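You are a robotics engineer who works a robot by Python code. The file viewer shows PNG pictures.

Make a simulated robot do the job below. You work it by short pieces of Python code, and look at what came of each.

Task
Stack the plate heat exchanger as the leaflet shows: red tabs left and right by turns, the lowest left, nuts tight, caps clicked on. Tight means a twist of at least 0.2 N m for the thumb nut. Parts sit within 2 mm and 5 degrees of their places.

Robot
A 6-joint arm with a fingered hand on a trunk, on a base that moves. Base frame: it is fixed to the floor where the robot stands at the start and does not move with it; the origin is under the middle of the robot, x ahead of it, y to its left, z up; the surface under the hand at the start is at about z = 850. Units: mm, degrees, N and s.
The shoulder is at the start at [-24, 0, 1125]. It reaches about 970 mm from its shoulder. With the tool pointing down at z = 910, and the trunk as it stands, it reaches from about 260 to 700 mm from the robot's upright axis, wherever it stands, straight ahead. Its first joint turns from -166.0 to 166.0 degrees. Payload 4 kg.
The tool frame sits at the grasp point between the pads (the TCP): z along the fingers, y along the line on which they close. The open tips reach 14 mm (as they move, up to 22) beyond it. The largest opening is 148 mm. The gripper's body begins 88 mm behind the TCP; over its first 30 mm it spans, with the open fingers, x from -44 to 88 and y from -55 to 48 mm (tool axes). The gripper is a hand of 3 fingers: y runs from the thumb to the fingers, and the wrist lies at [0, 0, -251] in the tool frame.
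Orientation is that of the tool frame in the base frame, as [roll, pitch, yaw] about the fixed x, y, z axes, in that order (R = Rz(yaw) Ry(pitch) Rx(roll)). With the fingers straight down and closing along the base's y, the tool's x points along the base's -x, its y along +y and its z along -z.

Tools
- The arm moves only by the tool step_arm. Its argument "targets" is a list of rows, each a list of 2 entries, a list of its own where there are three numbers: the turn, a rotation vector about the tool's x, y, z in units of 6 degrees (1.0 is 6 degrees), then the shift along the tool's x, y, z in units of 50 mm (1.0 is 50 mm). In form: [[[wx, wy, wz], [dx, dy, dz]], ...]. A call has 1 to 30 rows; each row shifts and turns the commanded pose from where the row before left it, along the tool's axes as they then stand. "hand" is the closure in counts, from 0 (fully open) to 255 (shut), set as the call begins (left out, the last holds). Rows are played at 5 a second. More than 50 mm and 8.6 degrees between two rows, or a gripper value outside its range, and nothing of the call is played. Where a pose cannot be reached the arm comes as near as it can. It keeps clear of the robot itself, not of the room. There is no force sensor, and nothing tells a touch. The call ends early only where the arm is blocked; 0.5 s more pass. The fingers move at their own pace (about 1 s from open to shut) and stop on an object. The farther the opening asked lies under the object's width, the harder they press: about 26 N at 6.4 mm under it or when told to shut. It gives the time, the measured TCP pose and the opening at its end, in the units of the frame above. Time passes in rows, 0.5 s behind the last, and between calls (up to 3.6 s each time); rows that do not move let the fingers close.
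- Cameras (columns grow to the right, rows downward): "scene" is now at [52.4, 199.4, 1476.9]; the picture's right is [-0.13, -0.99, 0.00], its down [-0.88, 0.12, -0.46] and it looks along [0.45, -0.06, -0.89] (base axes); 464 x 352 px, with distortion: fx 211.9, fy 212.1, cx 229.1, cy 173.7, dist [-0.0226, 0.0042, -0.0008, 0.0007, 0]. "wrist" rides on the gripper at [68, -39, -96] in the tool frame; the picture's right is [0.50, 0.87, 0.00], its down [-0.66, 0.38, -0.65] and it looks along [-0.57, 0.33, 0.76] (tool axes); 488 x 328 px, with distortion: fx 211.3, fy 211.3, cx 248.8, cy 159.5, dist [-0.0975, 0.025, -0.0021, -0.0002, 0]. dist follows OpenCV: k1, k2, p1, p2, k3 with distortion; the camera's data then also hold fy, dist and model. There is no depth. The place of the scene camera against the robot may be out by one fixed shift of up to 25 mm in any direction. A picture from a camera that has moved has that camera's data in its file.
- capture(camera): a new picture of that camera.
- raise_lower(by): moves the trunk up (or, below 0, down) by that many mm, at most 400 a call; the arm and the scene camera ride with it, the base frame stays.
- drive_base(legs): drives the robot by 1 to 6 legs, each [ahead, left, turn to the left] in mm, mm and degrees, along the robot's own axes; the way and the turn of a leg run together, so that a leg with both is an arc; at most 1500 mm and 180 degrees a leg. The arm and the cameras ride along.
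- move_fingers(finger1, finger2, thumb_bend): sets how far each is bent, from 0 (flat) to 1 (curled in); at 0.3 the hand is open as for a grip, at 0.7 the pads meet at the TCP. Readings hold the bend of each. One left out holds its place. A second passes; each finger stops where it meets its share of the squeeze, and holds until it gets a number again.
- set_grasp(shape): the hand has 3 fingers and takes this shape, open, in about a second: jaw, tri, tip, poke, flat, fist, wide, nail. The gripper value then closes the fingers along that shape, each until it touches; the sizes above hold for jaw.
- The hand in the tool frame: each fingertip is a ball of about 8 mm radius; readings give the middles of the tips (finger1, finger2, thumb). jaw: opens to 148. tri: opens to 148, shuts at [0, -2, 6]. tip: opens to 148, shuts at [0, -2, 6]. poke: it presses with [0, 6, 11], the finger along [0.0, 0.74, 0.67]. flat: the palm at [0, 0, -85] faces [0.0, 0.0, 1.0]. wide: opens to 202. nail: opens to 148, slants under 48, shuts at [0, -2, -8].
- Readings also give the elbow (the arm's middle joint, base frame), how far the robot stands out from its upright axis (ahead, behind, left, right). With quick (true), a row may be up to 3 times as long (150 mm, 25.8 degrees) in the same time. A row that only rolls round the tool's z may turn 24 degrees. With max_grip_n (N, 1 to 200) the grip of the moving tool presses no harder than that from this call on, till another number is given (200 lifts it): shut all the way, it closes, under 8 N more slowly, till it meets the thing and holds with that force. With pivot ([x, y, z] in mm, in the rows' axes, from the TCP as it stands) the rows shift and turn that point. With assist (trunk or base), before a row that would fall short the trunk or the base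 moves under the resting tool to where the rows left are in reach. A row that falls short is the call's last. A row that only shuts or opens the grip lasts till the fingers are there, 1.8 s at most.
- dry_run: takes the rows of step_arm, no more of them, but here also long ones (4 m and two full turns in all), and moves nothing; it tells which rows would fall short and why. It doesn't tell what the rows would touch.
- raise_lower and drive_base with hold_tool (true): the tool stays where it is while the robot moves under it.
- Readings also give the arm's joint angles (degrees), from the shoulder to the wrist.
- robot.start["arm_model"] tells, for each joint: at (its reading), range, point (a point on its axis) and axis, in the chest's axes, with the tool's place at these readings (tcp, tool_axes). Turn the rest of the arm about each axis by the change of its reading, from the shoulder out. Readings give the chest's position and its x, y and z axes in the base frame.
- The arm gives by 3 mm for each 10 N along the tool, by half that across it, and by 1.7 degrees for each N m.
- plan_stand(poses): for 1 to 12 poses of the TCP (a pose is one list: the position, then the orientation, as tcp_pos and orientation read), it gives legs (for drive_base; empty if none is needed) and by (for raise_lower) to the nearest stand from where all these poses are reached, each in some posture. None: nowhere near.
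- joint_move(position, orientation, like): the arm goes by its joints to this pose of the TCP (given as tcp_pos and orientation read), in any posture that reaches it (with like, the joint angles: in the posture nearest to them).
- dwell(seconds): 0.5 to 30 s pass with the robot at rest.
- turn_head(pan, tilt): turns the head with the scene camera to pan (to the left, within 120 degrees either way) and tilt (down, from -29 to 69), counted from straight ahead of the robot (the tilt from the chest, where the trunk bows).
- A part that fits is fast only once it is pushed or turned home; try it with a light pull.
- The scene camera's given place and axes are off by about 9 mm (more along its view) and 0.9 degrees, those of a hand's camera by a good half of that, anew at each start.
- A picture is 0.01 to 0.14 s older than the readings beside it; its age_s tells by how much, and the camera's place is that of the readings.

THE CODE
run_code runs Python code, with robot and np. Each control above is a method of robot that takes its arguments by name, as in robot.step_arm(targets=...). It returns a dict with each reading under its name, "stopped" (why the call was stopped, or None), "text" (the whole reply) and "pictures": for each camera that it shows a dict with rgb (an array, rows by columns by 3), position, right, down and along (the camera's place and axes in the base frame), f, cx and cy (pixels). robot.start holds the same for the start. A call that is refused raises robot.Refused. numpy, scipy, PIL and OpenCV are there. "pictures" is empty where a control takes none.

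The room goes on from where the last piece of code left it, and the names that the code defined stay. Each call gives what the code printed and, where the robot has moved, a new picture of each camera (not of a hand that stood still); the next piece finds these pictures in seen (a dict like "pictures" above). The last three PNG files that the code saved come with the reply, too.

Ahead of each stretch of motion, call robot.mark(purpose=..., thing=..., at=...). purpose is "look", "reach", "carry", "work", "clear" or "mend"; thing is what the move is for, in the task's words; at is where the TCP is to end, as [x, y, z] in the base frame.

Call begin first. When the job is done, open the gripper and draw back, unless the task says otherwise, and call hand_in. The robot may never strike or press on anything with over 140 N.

Request:
begin()

```text
The code runs in /workdir/runs/start0.
time_s: 0.0
tcp_pos: [327.2, -111.0, 1197.8]
orientation: [180.0, 0.0, 180.0]
gripper_width: 147.9
shape: jaw
bend: [0.3, 0.3, 0.3]
fingertips: [[70.8, 41.0, 5.7], [-71.4, 40.7, 6.3], [-0.3, -81.9, 5.6]]
joint angles: [19.8, -9.2, 0.0, 106.9, 2.7, 75.2, -110.4]
elbow: [3.0, 6.3, 1501.0]
trunk travel left (down, up): [-275.0, 42.0]
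robot x, y, heading: [-0.4, -3.4, 0.3]
stands out: [410.0, 278.0, 342.0, 260.0]
chest position: [-53.6, -0.7, 1129.1]
chest axes: [[0.9912, 0.0, -0.1322], [0.0, 1.0, 0.0], [0.1322, 0.0, 0.9912]]
head pan, tilt: [-7.6, 62.7]
at 0 s; pictures: scene, wrist
```

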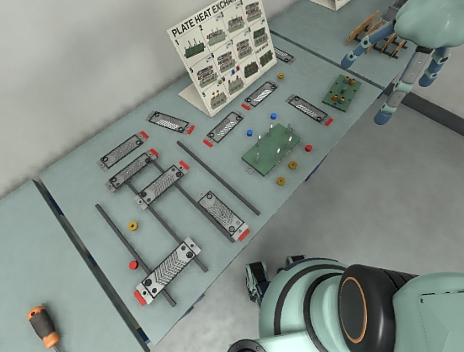

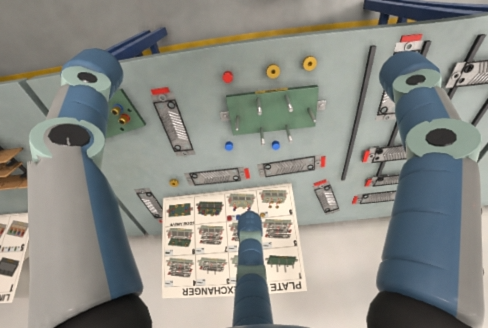

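```python
import numpy as np, cv2
from PIL import Image
s=robot.start
print({k:v for k,v in s.items() if k not in('pictures','text')})
for c,p in s['pictures'].items():
    print(c,{k:v for k,v in p.items() if k!='rgb'})
def up(p,name,box=None,k=3):
    im=p['rgb'] if isinstance(p,dict) else p
    if box: im=im[box[1]:box[3],box[0]:box[2]]
    Image.fromarray(cv2.resize(im,None,fx=k,fy=k,interpolation=cv2.INTER_CUBIC)).save(name)
up(s['pictures']['scene'],'a.png',k=3)
up(s['pictures']['wrist'],'b.png',k=3)
up(s['pictures']['wrist'],'c.png',box=(150,180,310,310),k=8)
```

```text
{'stopped': None, 'time_s': 0.0, 'tcp_pos': [327.2, -111.0, 1197.8], 'orientation': [180.0, 0.0, 180.0], 'gripper_width': 147.9, 'shape': 'jaw', 'bend': [0.3, 0.3, 0.3], 'fingertips': [[70.8, 41.0, 5.7], [-71.4, 40.7, 6.3], [-0.3, -81.9, 5.6]], 'joint angles': [19.8, -9.2, 0.0, 106.9, 2.7, 75.2, -110.4], 'elbow': [3.0, 6.3, 1501.0], 'trunk travel left (down, up)': [-275.0, 42.0], 'robot x, y, heading': [-0.4, -3.4, 0.3], 'stands out': [410.0, 278.0, 342.0, 260.0], 'chest position': [-53.6, -0.7, 1129.1], 'chest axes': [[0.9912, 0.0, -0.1322], [0.0, 1.0, 0.0], [0.1322, 0.0, 0.9912]], 'head pan, tilt': [-7.6, 62.7], 'arm_model': {'at': [19.84, -9.21, 0.0, 106.88, 2.66, 75.17, -110.35], 'range': [[-164.0, 164.0], [-84.0, 118.0], [0.0, 0.0], [2.0, 147.0], [-164.0, 164.0], [-115.0, 115.0], [-172.0, 172.0]], 'point': [[30.0, 0.0, -167.5], [30.0, 0.0, 0.0], [13.1, 6.1, 110.9], [9.0, 7.6, 375.7], [116.8, -31.3, 398.6], [335.9, -110.4, 367.2], [345.2, -110.4, 297.8]], 'axis': [[0.0, 0.0, -1.0], [0.3393, 0.9407, 0.0], [0.0, 0.0, 0.0], [0.3393, 0.9407, 0.0], [0.9322, -0.3363, -0.1335], [0.3448, 0.9376, 0.046], [0.1325, -0.0001, -0.9912]], 'slides': [False, False, False, False, False, False, False], 'tcp': [369.1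, -110.4, 118.7], 'tool_axes': [[-0.9912, 0.0001, -0.1325], [0.0001, 1.0, -0.0001], [0.1325, -0.0001, -0.9912]]}}
scene {'position': array([  52.4,  199.4, 1476.9]), 'right': array([-0.1321, -0.9912,  0.    ]), 'down': array([-0.8809,  0.1174, -0.4585]), 'along': array([ 0.4545, -0.0606, -0.8887]), 'f': 211.9, 'cx': 229.1, 'cy': 173.7, 'fy': 212.1, 'dist': array([-0.0226,  0.0042, -0.0008,  0.0007,  0.    ]), 'model': 'radial', 'age_s': 0.084}
wrist {'position': array([ 258.9, -148.6, 1294.1]), 'right': array([-0.5002,  0.866 ,  0.0027]), 'down': array([0.6558, 0.3768, 0.6542]), 'along': array([ 0.5655,  0.329 , -0.7563]), 'f': 211.3, 'cx': 248.8, 'cy': 159.5, 'fy': 211.3, 'dist': array([-0.0975,  0.025 , -0.0021, -0.0002,  0.    ]), 'model': 'radial', 'age_s': 0.093}
at 0 s; pictures: a.png, b.png, c.png
```

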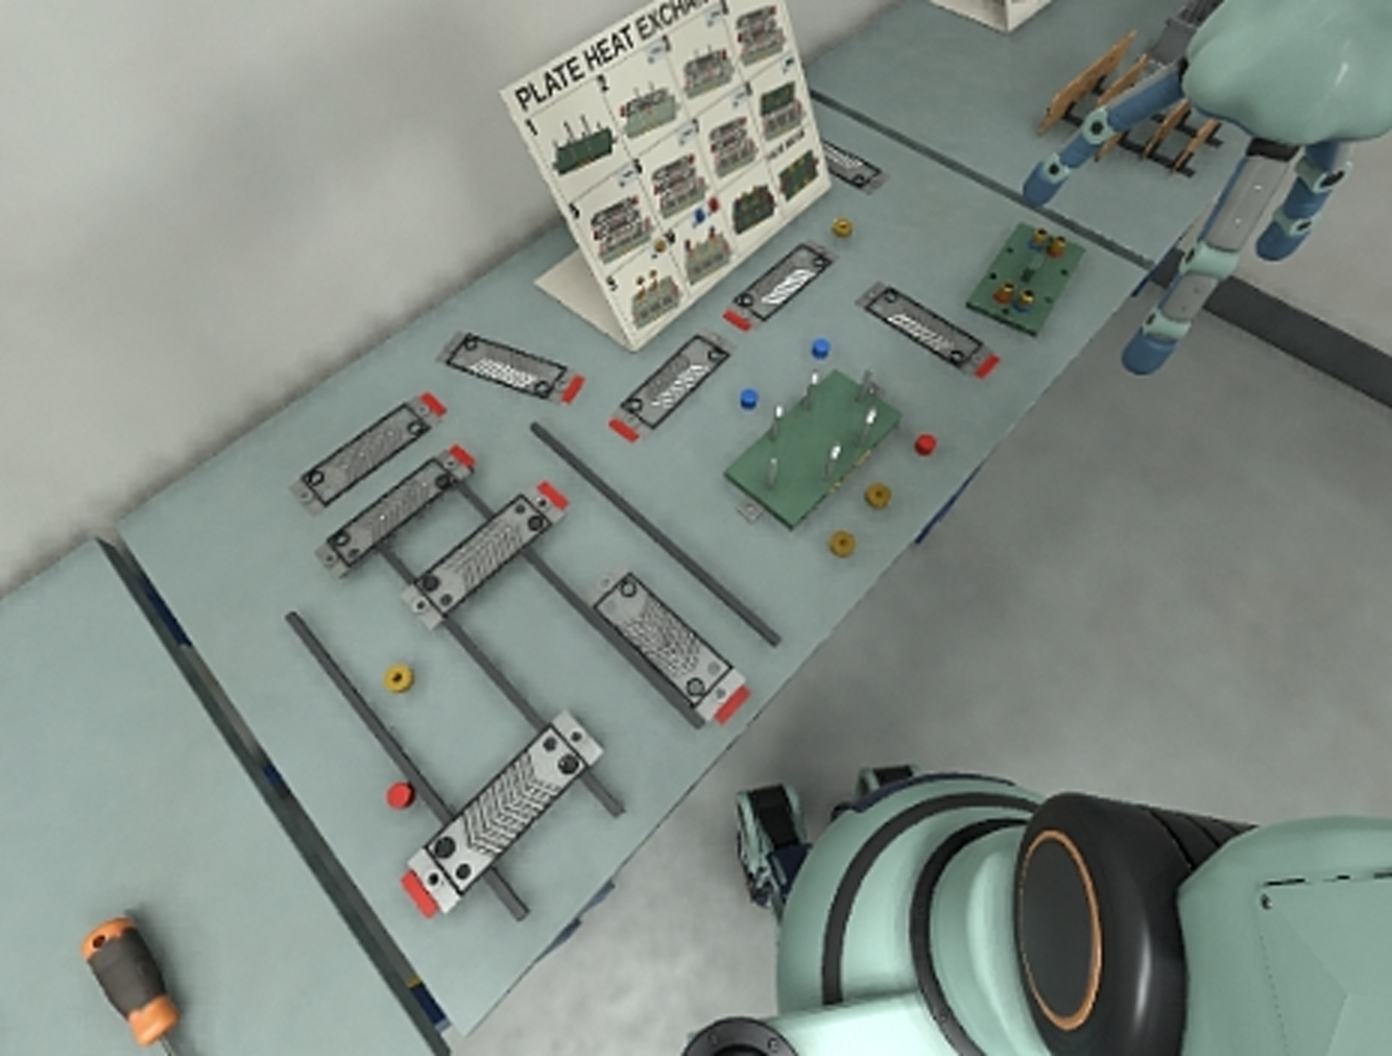

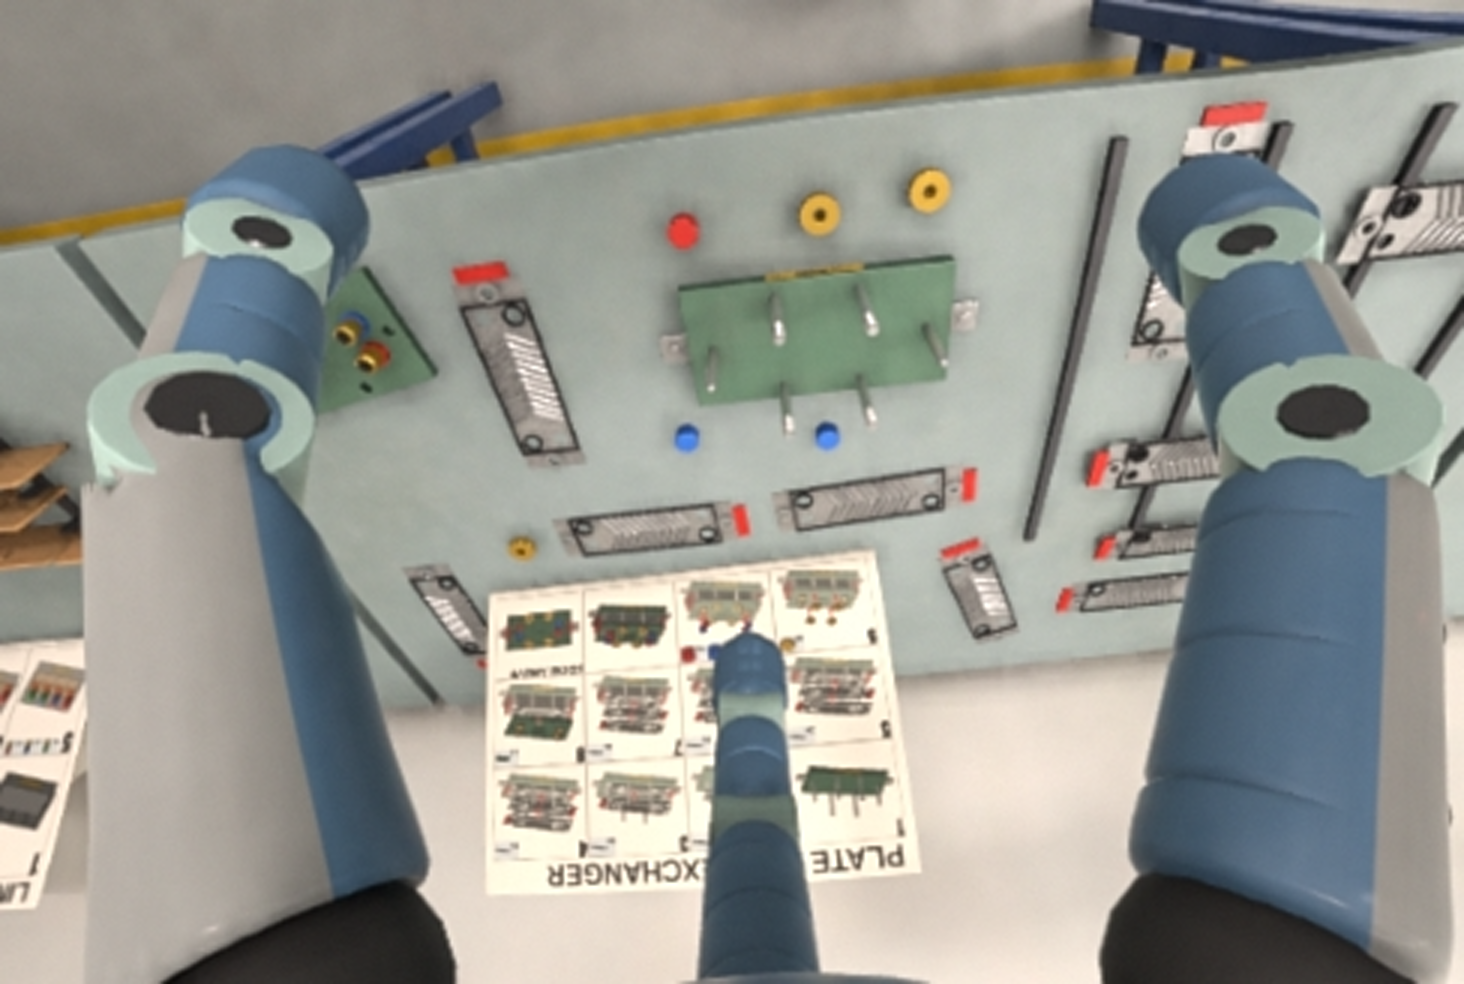

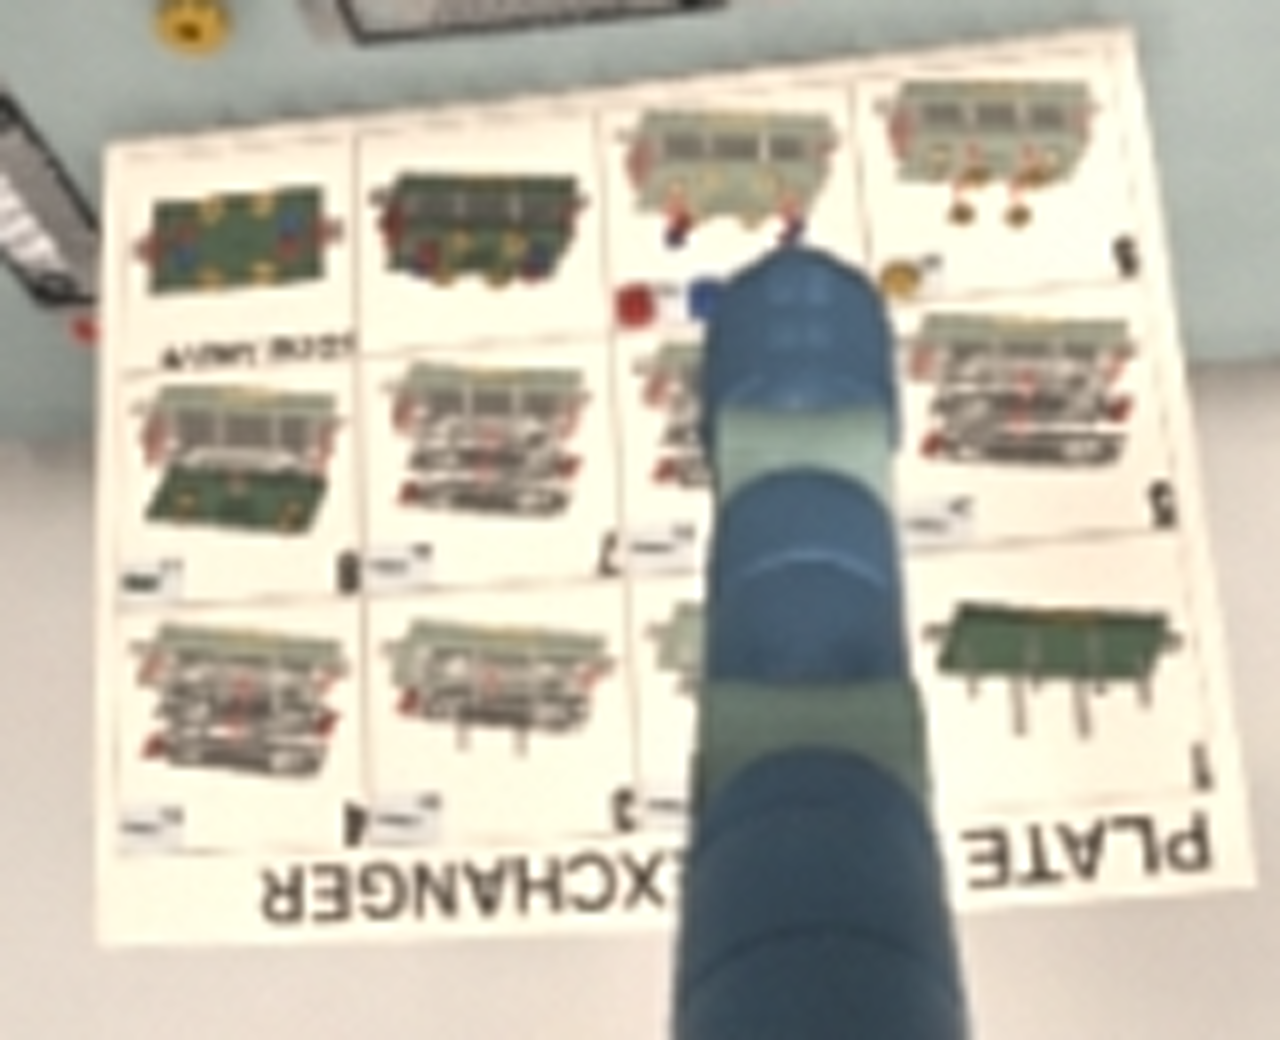

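```python
from scipy.spatial.transform import Rotation as Rot
def camR(p): return np.array([p['right'],p['down'],p['along']],float)
def K(p): return np.array([[p['f'],0,p['cx']],[0,p.get('fy',p['f']),p['cy']],[0,0,1.]])
def proj(p,P):
    P=np.asarray(P,float); sh=P.shape[:-1]
    c=(P.reshape(-1,3)-p['position'])@camR(p).T
    x=c[:,0]/c[:,2]; y=c[:,1]/c[:,2]; k1,k2,p1,p2,k3=p['dist']
    r2=x*x+y*y; d=1+k1*r2+k2*r2*r2+k3*r2**3
    xd=x*d+2*p1*x*y+p2*(r2+2*x*x); yd=y*d+p1*(r2+2*y*y)+2*p2*x*y
    uv=np.stack([p['f']*xd+p['cx'],p.get('fy',p['f'])*yd+p['cy']],-1)
    uv[(c[:,2]<1)|(r2>3.2)]=-1e4
    return uv.reshape(sh+(2,))
def ray(p,uv):
    uv=np.asarray(uv,float).reshape(-1,1,2)
    n=cv2.undistortPointsIter(uv,K(p),np.asarray(p['dist'],float),None,None,(cv2.TERM_CRITERIA_COUNT|cv2.TERM_CRITERIA_EPS,50,1e-9)).reshape(-1,2)
    d=np.c_[n,np.ones(len(n))]@camR(p)
    return d/np.linalg.norm(d,axis=1,keepdims=True)
def onz(p,uv,z):
    d=ray(p,uv); t=(z-p['position'][2])/d[:,2]
    return np.squeeze(p['position']+d*t[:,None])
def ortho(p,c,size,z,s=1.0,ang=0,name=None,grid=50,ret=False):
    # up in picture = direction ang (deg from +x), right = ang-90 ; s px per mm
    W=int(size[0]*s);H=int(size[1]*s); a=np.radians(ang)
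    upv=np.array([np.cos(a),np.sin(a)]); rt=np.array([np.sin(a),-np.cos(a)])
    uu,vv=np.meshgrid((np.arange(W)-W/2)/s,(H/2-np.arange(H))/s)
    XY=np.array(c[:2])+uu[...,None]*rt+vv[...,None]*upv
    uv=proj(p,np.dstack([XY,np.full((H,W),z)])).astype(np.float32)
    im=cv2.remap(np.ascontiguousarray(p['rgb']),uv[...,0],uv[...,1],cv2.INTER_CUBIC)
    if grid:
        for g in np.arange(-int(size[0]/2/grid)*grid,size[0]/2,grid):
            x=int(round(W/2+g*s)); cv2.line(im,(x,0),(x,12),(255,0,255),1); cv2.putText(im,str(int(g)),(x+2,22),0,0.4,(255,0,255),1)
            for h in np.arange(-int(size[1]/2/grid)*grid,size[1]/2,grid):
                cv2.drawMarker(im,(x,int(round(H/2-h*s))),(255,0,255),cv2.MARKER_CROSS,5,1)
        for h in np.arange(-int(size[1]/2/grid)*grid,size[1]/2,grid):
            y=int(round(H/2-h*s)); cv2.putText(im,str(int(h)),(2,y-2),0,0.4,(255,0,255),1)
    if name: Image.fromarray(im).save(name)
    return im
S0=robot.start['pictures']['scene'];W0=robot.start['pictures']['wrist']
ortho(S0,(400,150),(1300,1000),850,1.1,0,'a.png',100)
ortho(W0,(400,150),(1300,1000),850,1.1,0,'b.png',100)
print(robot.start['text'])
print([m for m in dir(robot) if not m.startswith('_')])
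```

```text
time_s: 0.0
tcp_pos: [327.2, -111.0, 1197.8]
orientation: [180.0, 0.0, 180.0]
gripper_width: 147.9
shape: jaw
bend: [0.3, 0.3, 0.3]
fingertips: [[70.8, 41.0, 5.7], [-71.4, 40.7, 6.3], [-0.3, -81.9, 5.6]]
joint angles: [19.8, -9.2, 0.0, 106.9, 2.7, 75.2, -110.4]
elbow: [3.0, 6.3, 1501.0]
trunk travel left (down, up): [-275.0, 42.0]
robot x, y, heading: [-0.4, -3.4, 0.3]
stands out: [410.0, 278.0, 342.0, 260.0]
chest position: [-53.6, -0.7, 1129.1]
chest axes: [[0.9912, 0.0, -0.1322], [0.0, 1.0, 0.0], [0.1322, 0.0, 0.9912]]
head pan, tilt: [-7.6, 62.7]
['Refused', 'start']
at 0 s; pictures: a.png, b.png
```

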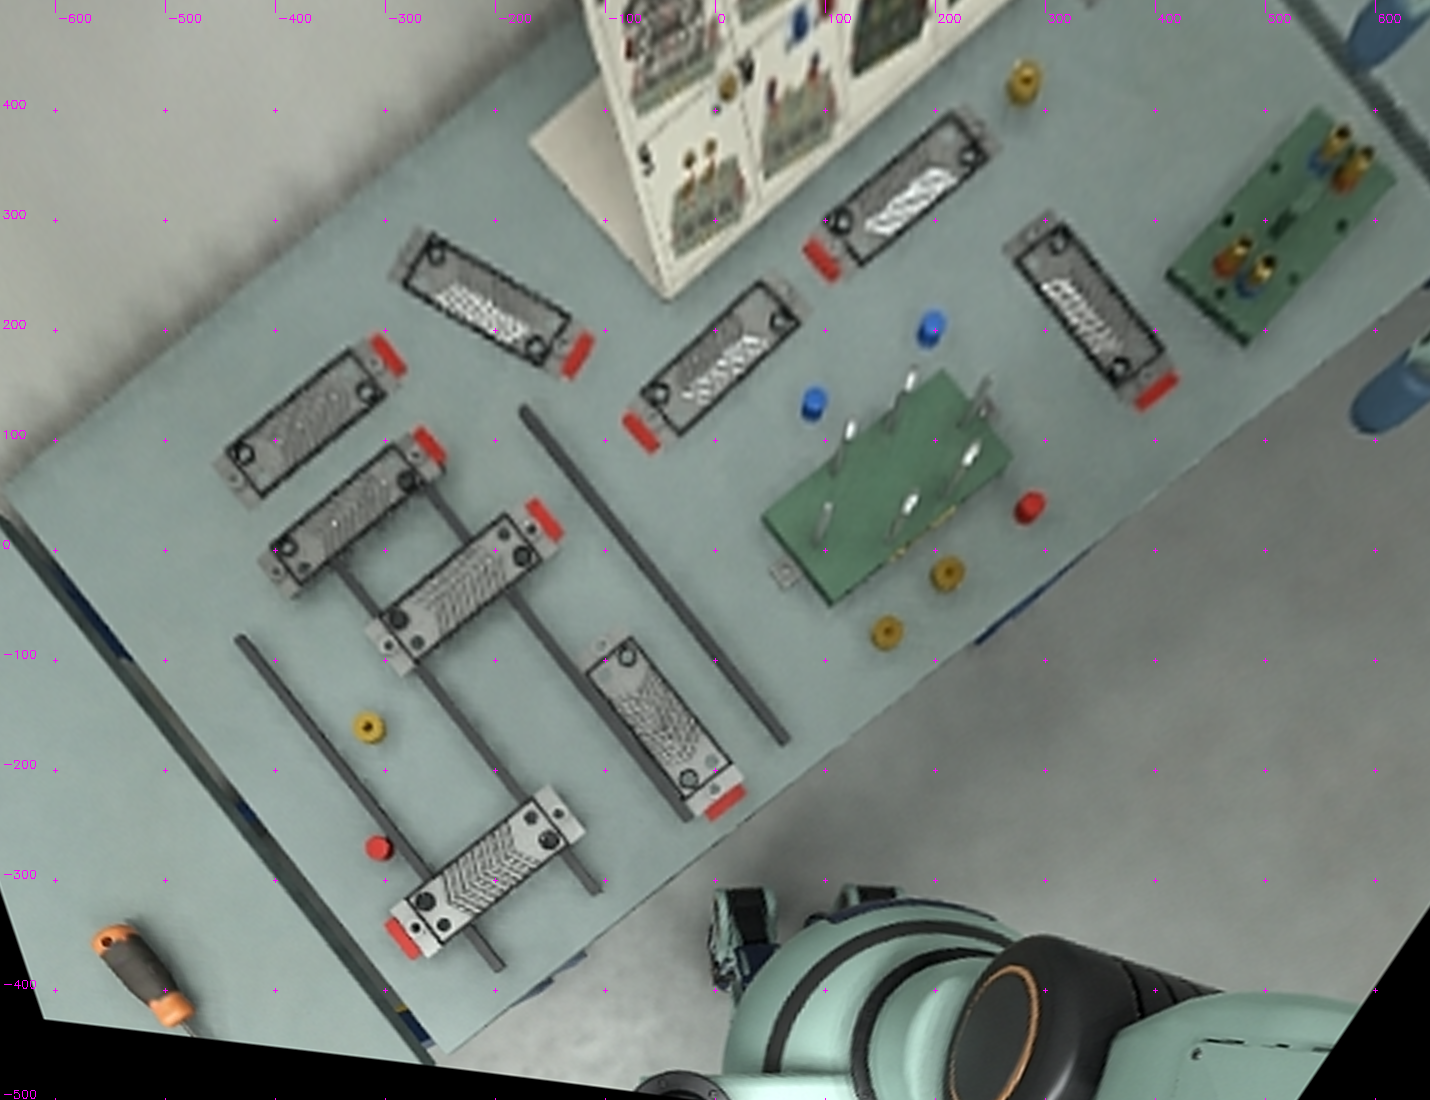

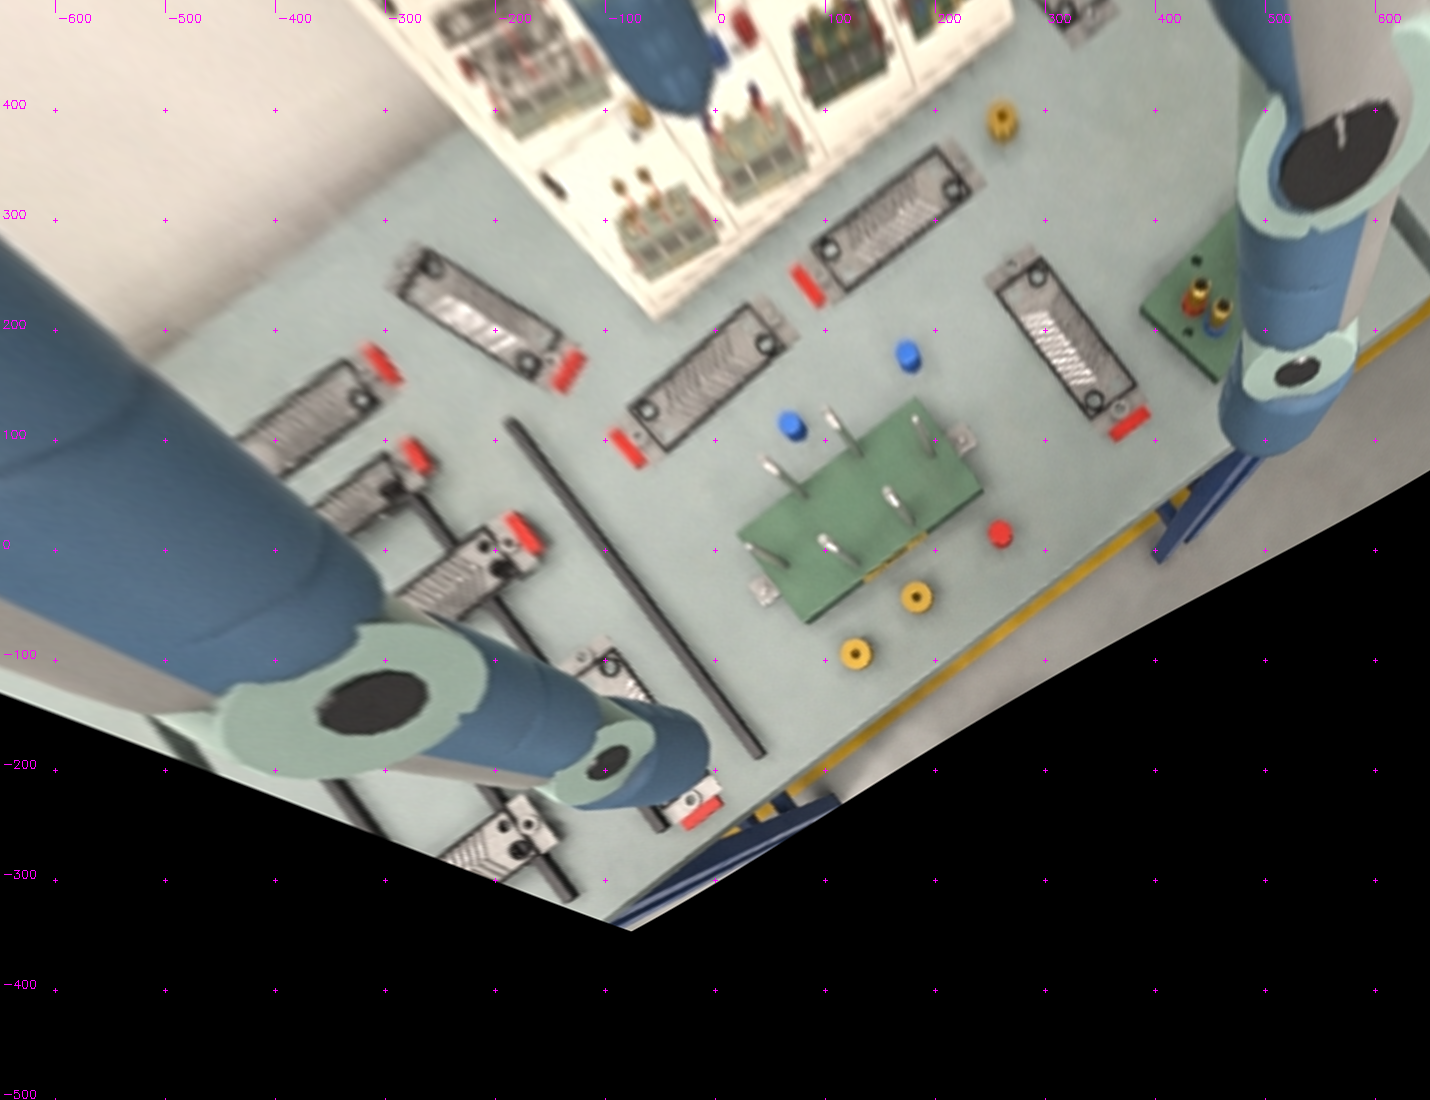

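```python
import copy,pickle,os
LOG=[]
def cap(cam,n=6,tag=''):
    ims=[];
    for i in range(n):
        r=robot.capture(camera=cam); p=r['pictures'][cam]; ims.append(p['rgb'].astype(np.float32))
    p=dict(p); p['rgbf']=np.mean(ims,0); p['rgb']=np.clip(p['rgbf']+.5,0,255).astype(np.uint8)
    p['rd']={k:v for k,v in r.items() if k not in('pictures','text')}; p['cam']=cam; p['tag']=tag
    LOG.append(p); p['i']=len(LOG)-1
    return p
S0=cap('scene',8,'start'); W0=cap('wrist',8,'start')
print(S0['rd']); print(W0['position'],W0['right'])
up(S0,'a.png',box=(160,0,370,190),k=7)
up(W0,'b.png',box=(130,30,360,210),k=6)
up(S0,'c.png',box=(90,100,270,320),k=6)
```

```text
{'stopped': None, 'taken': ''}
[ 258.9 -148.6 1294.1] [-0.5002  0.866   0.0027]
at 0 s; pictures: a.png, b.png, c.png
```

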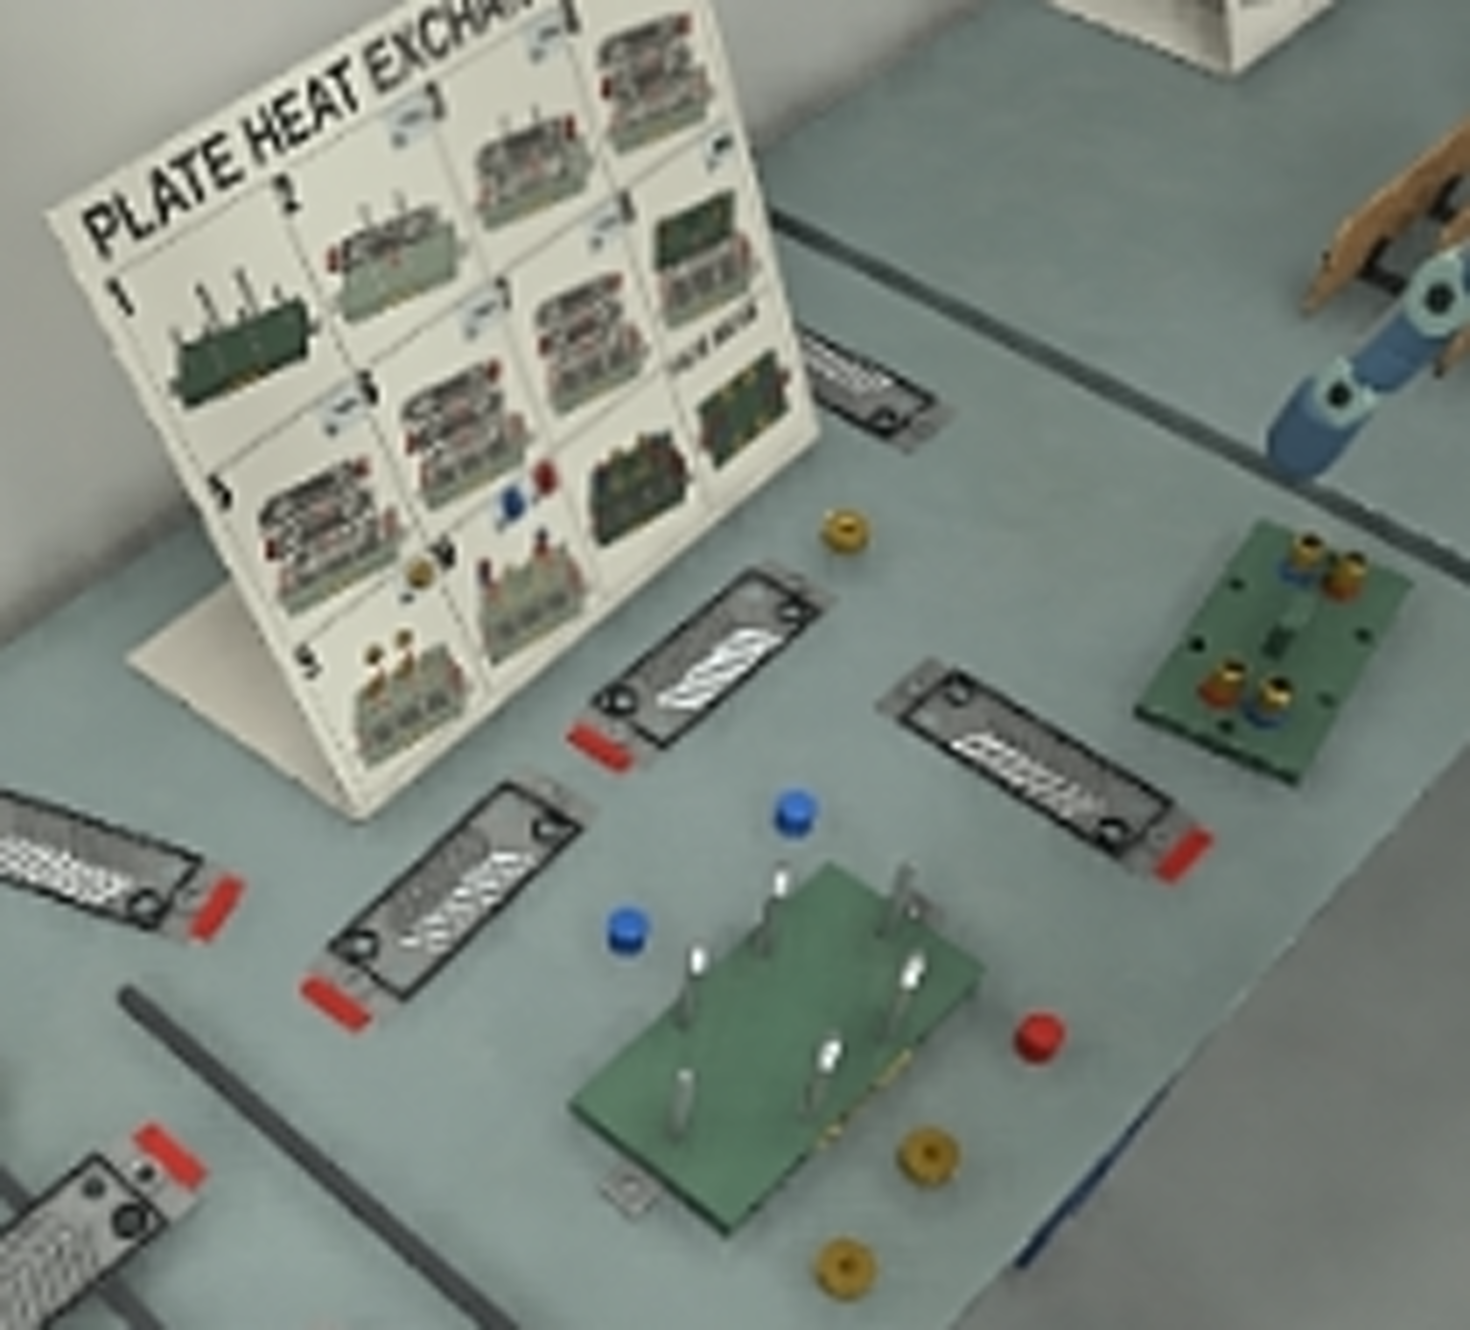

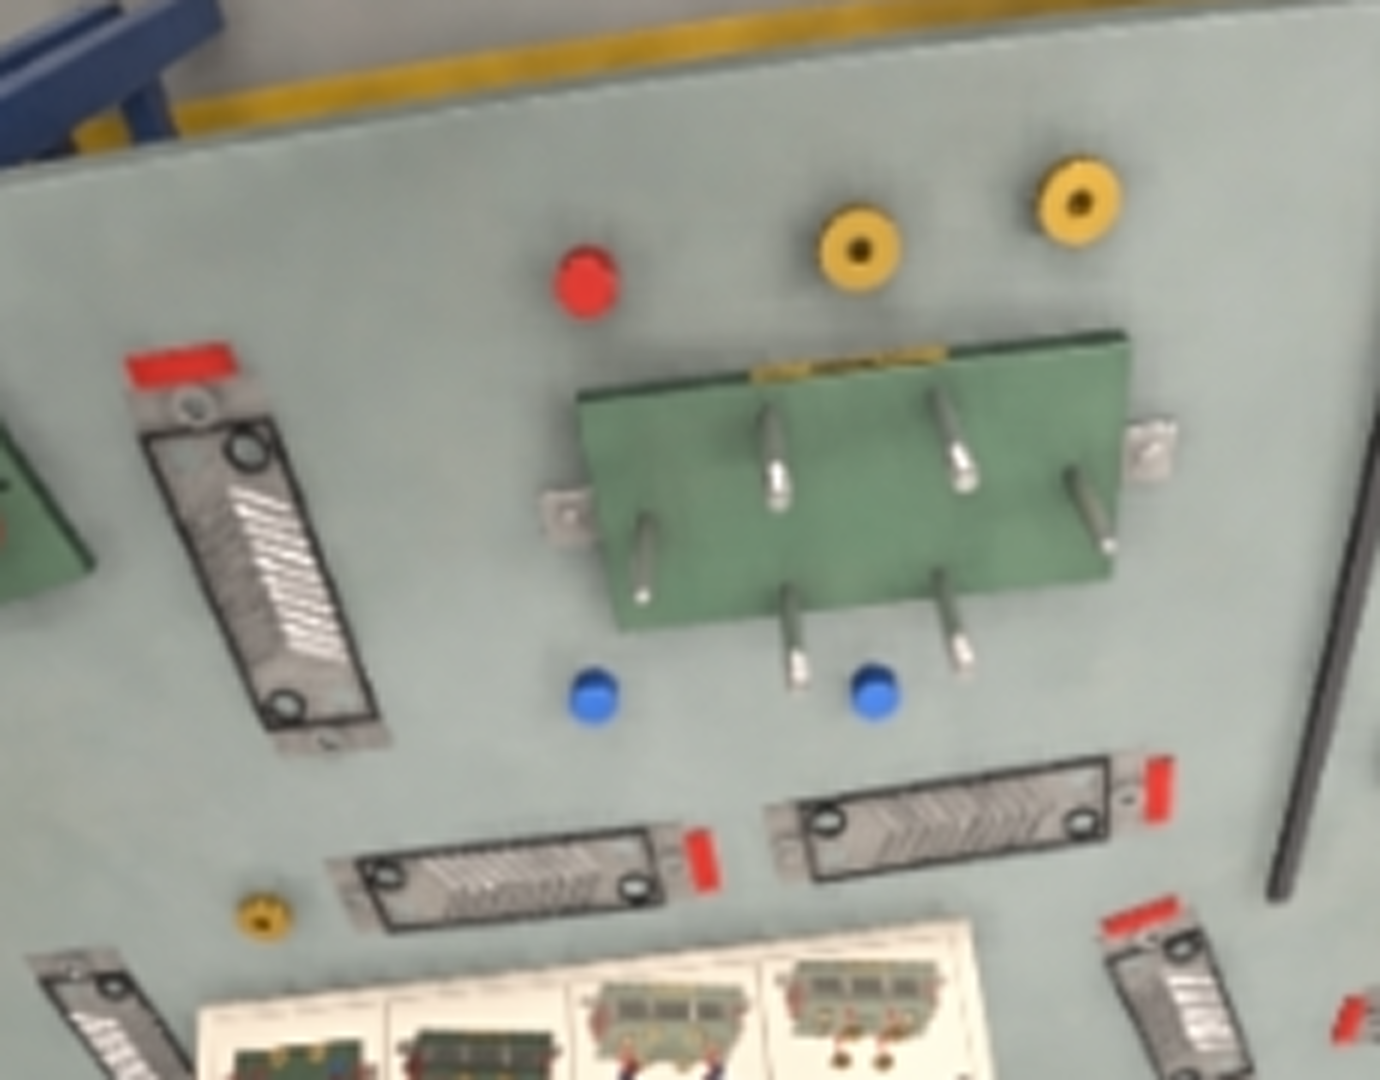

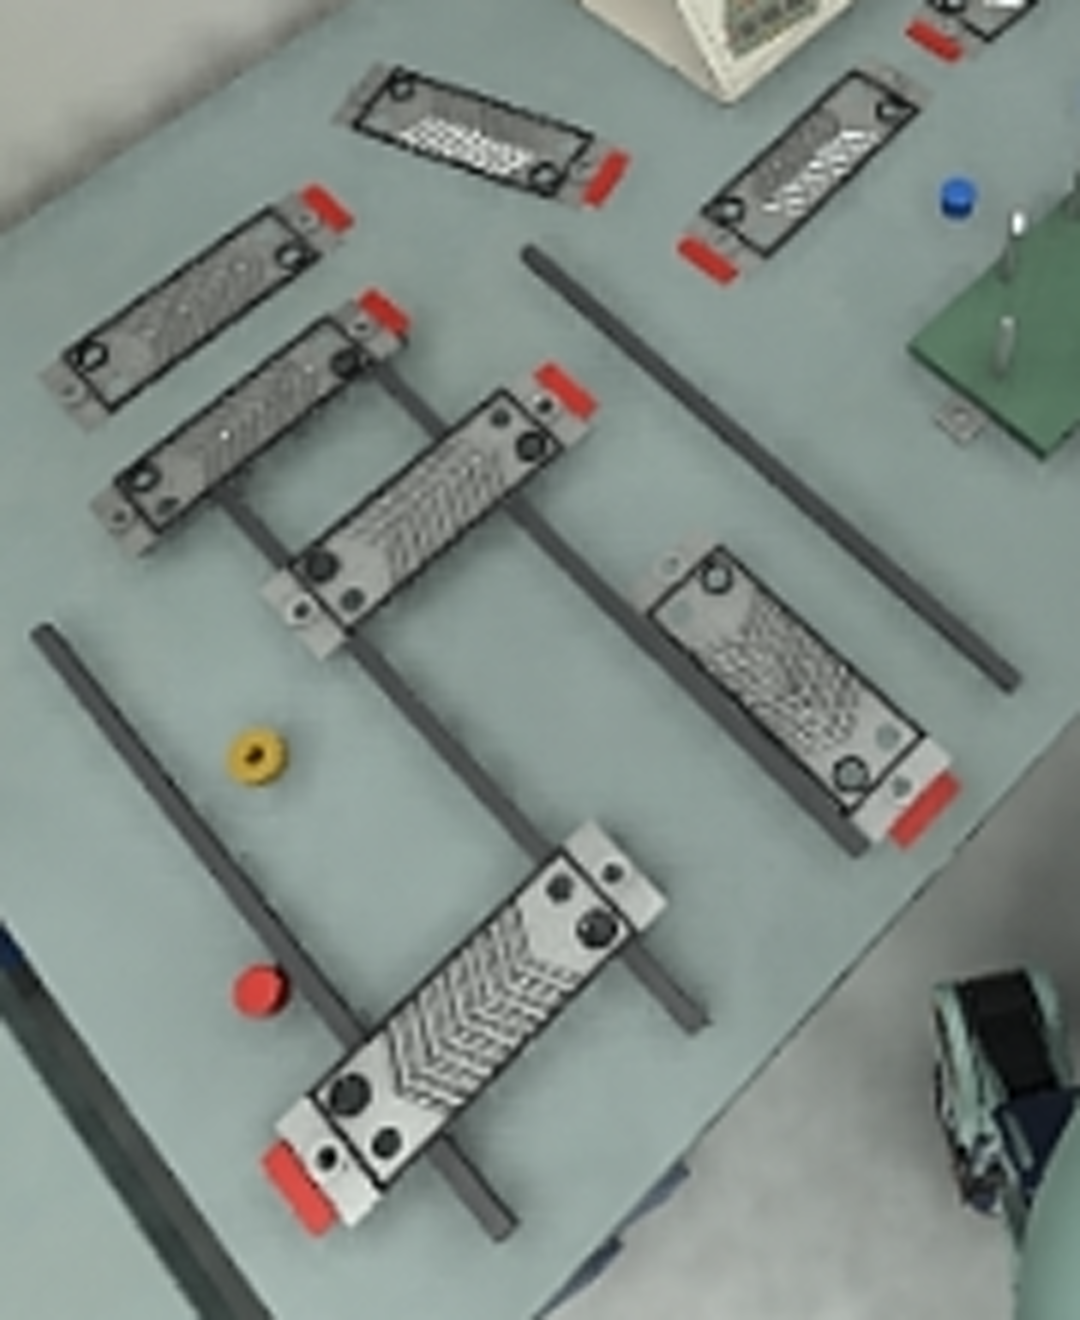

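```python
up(S0,'a.png',box=(330,0,464,135),k=9)
ortho(S0,(420,200),(1250,760),850,1.2,37,'b.png',50)
ortho(W0,(420,200),(1250,760),850,1.2,37,'c.png',50)
```

```text
at 0 s; pictures: a.png, b.png, c.png
```

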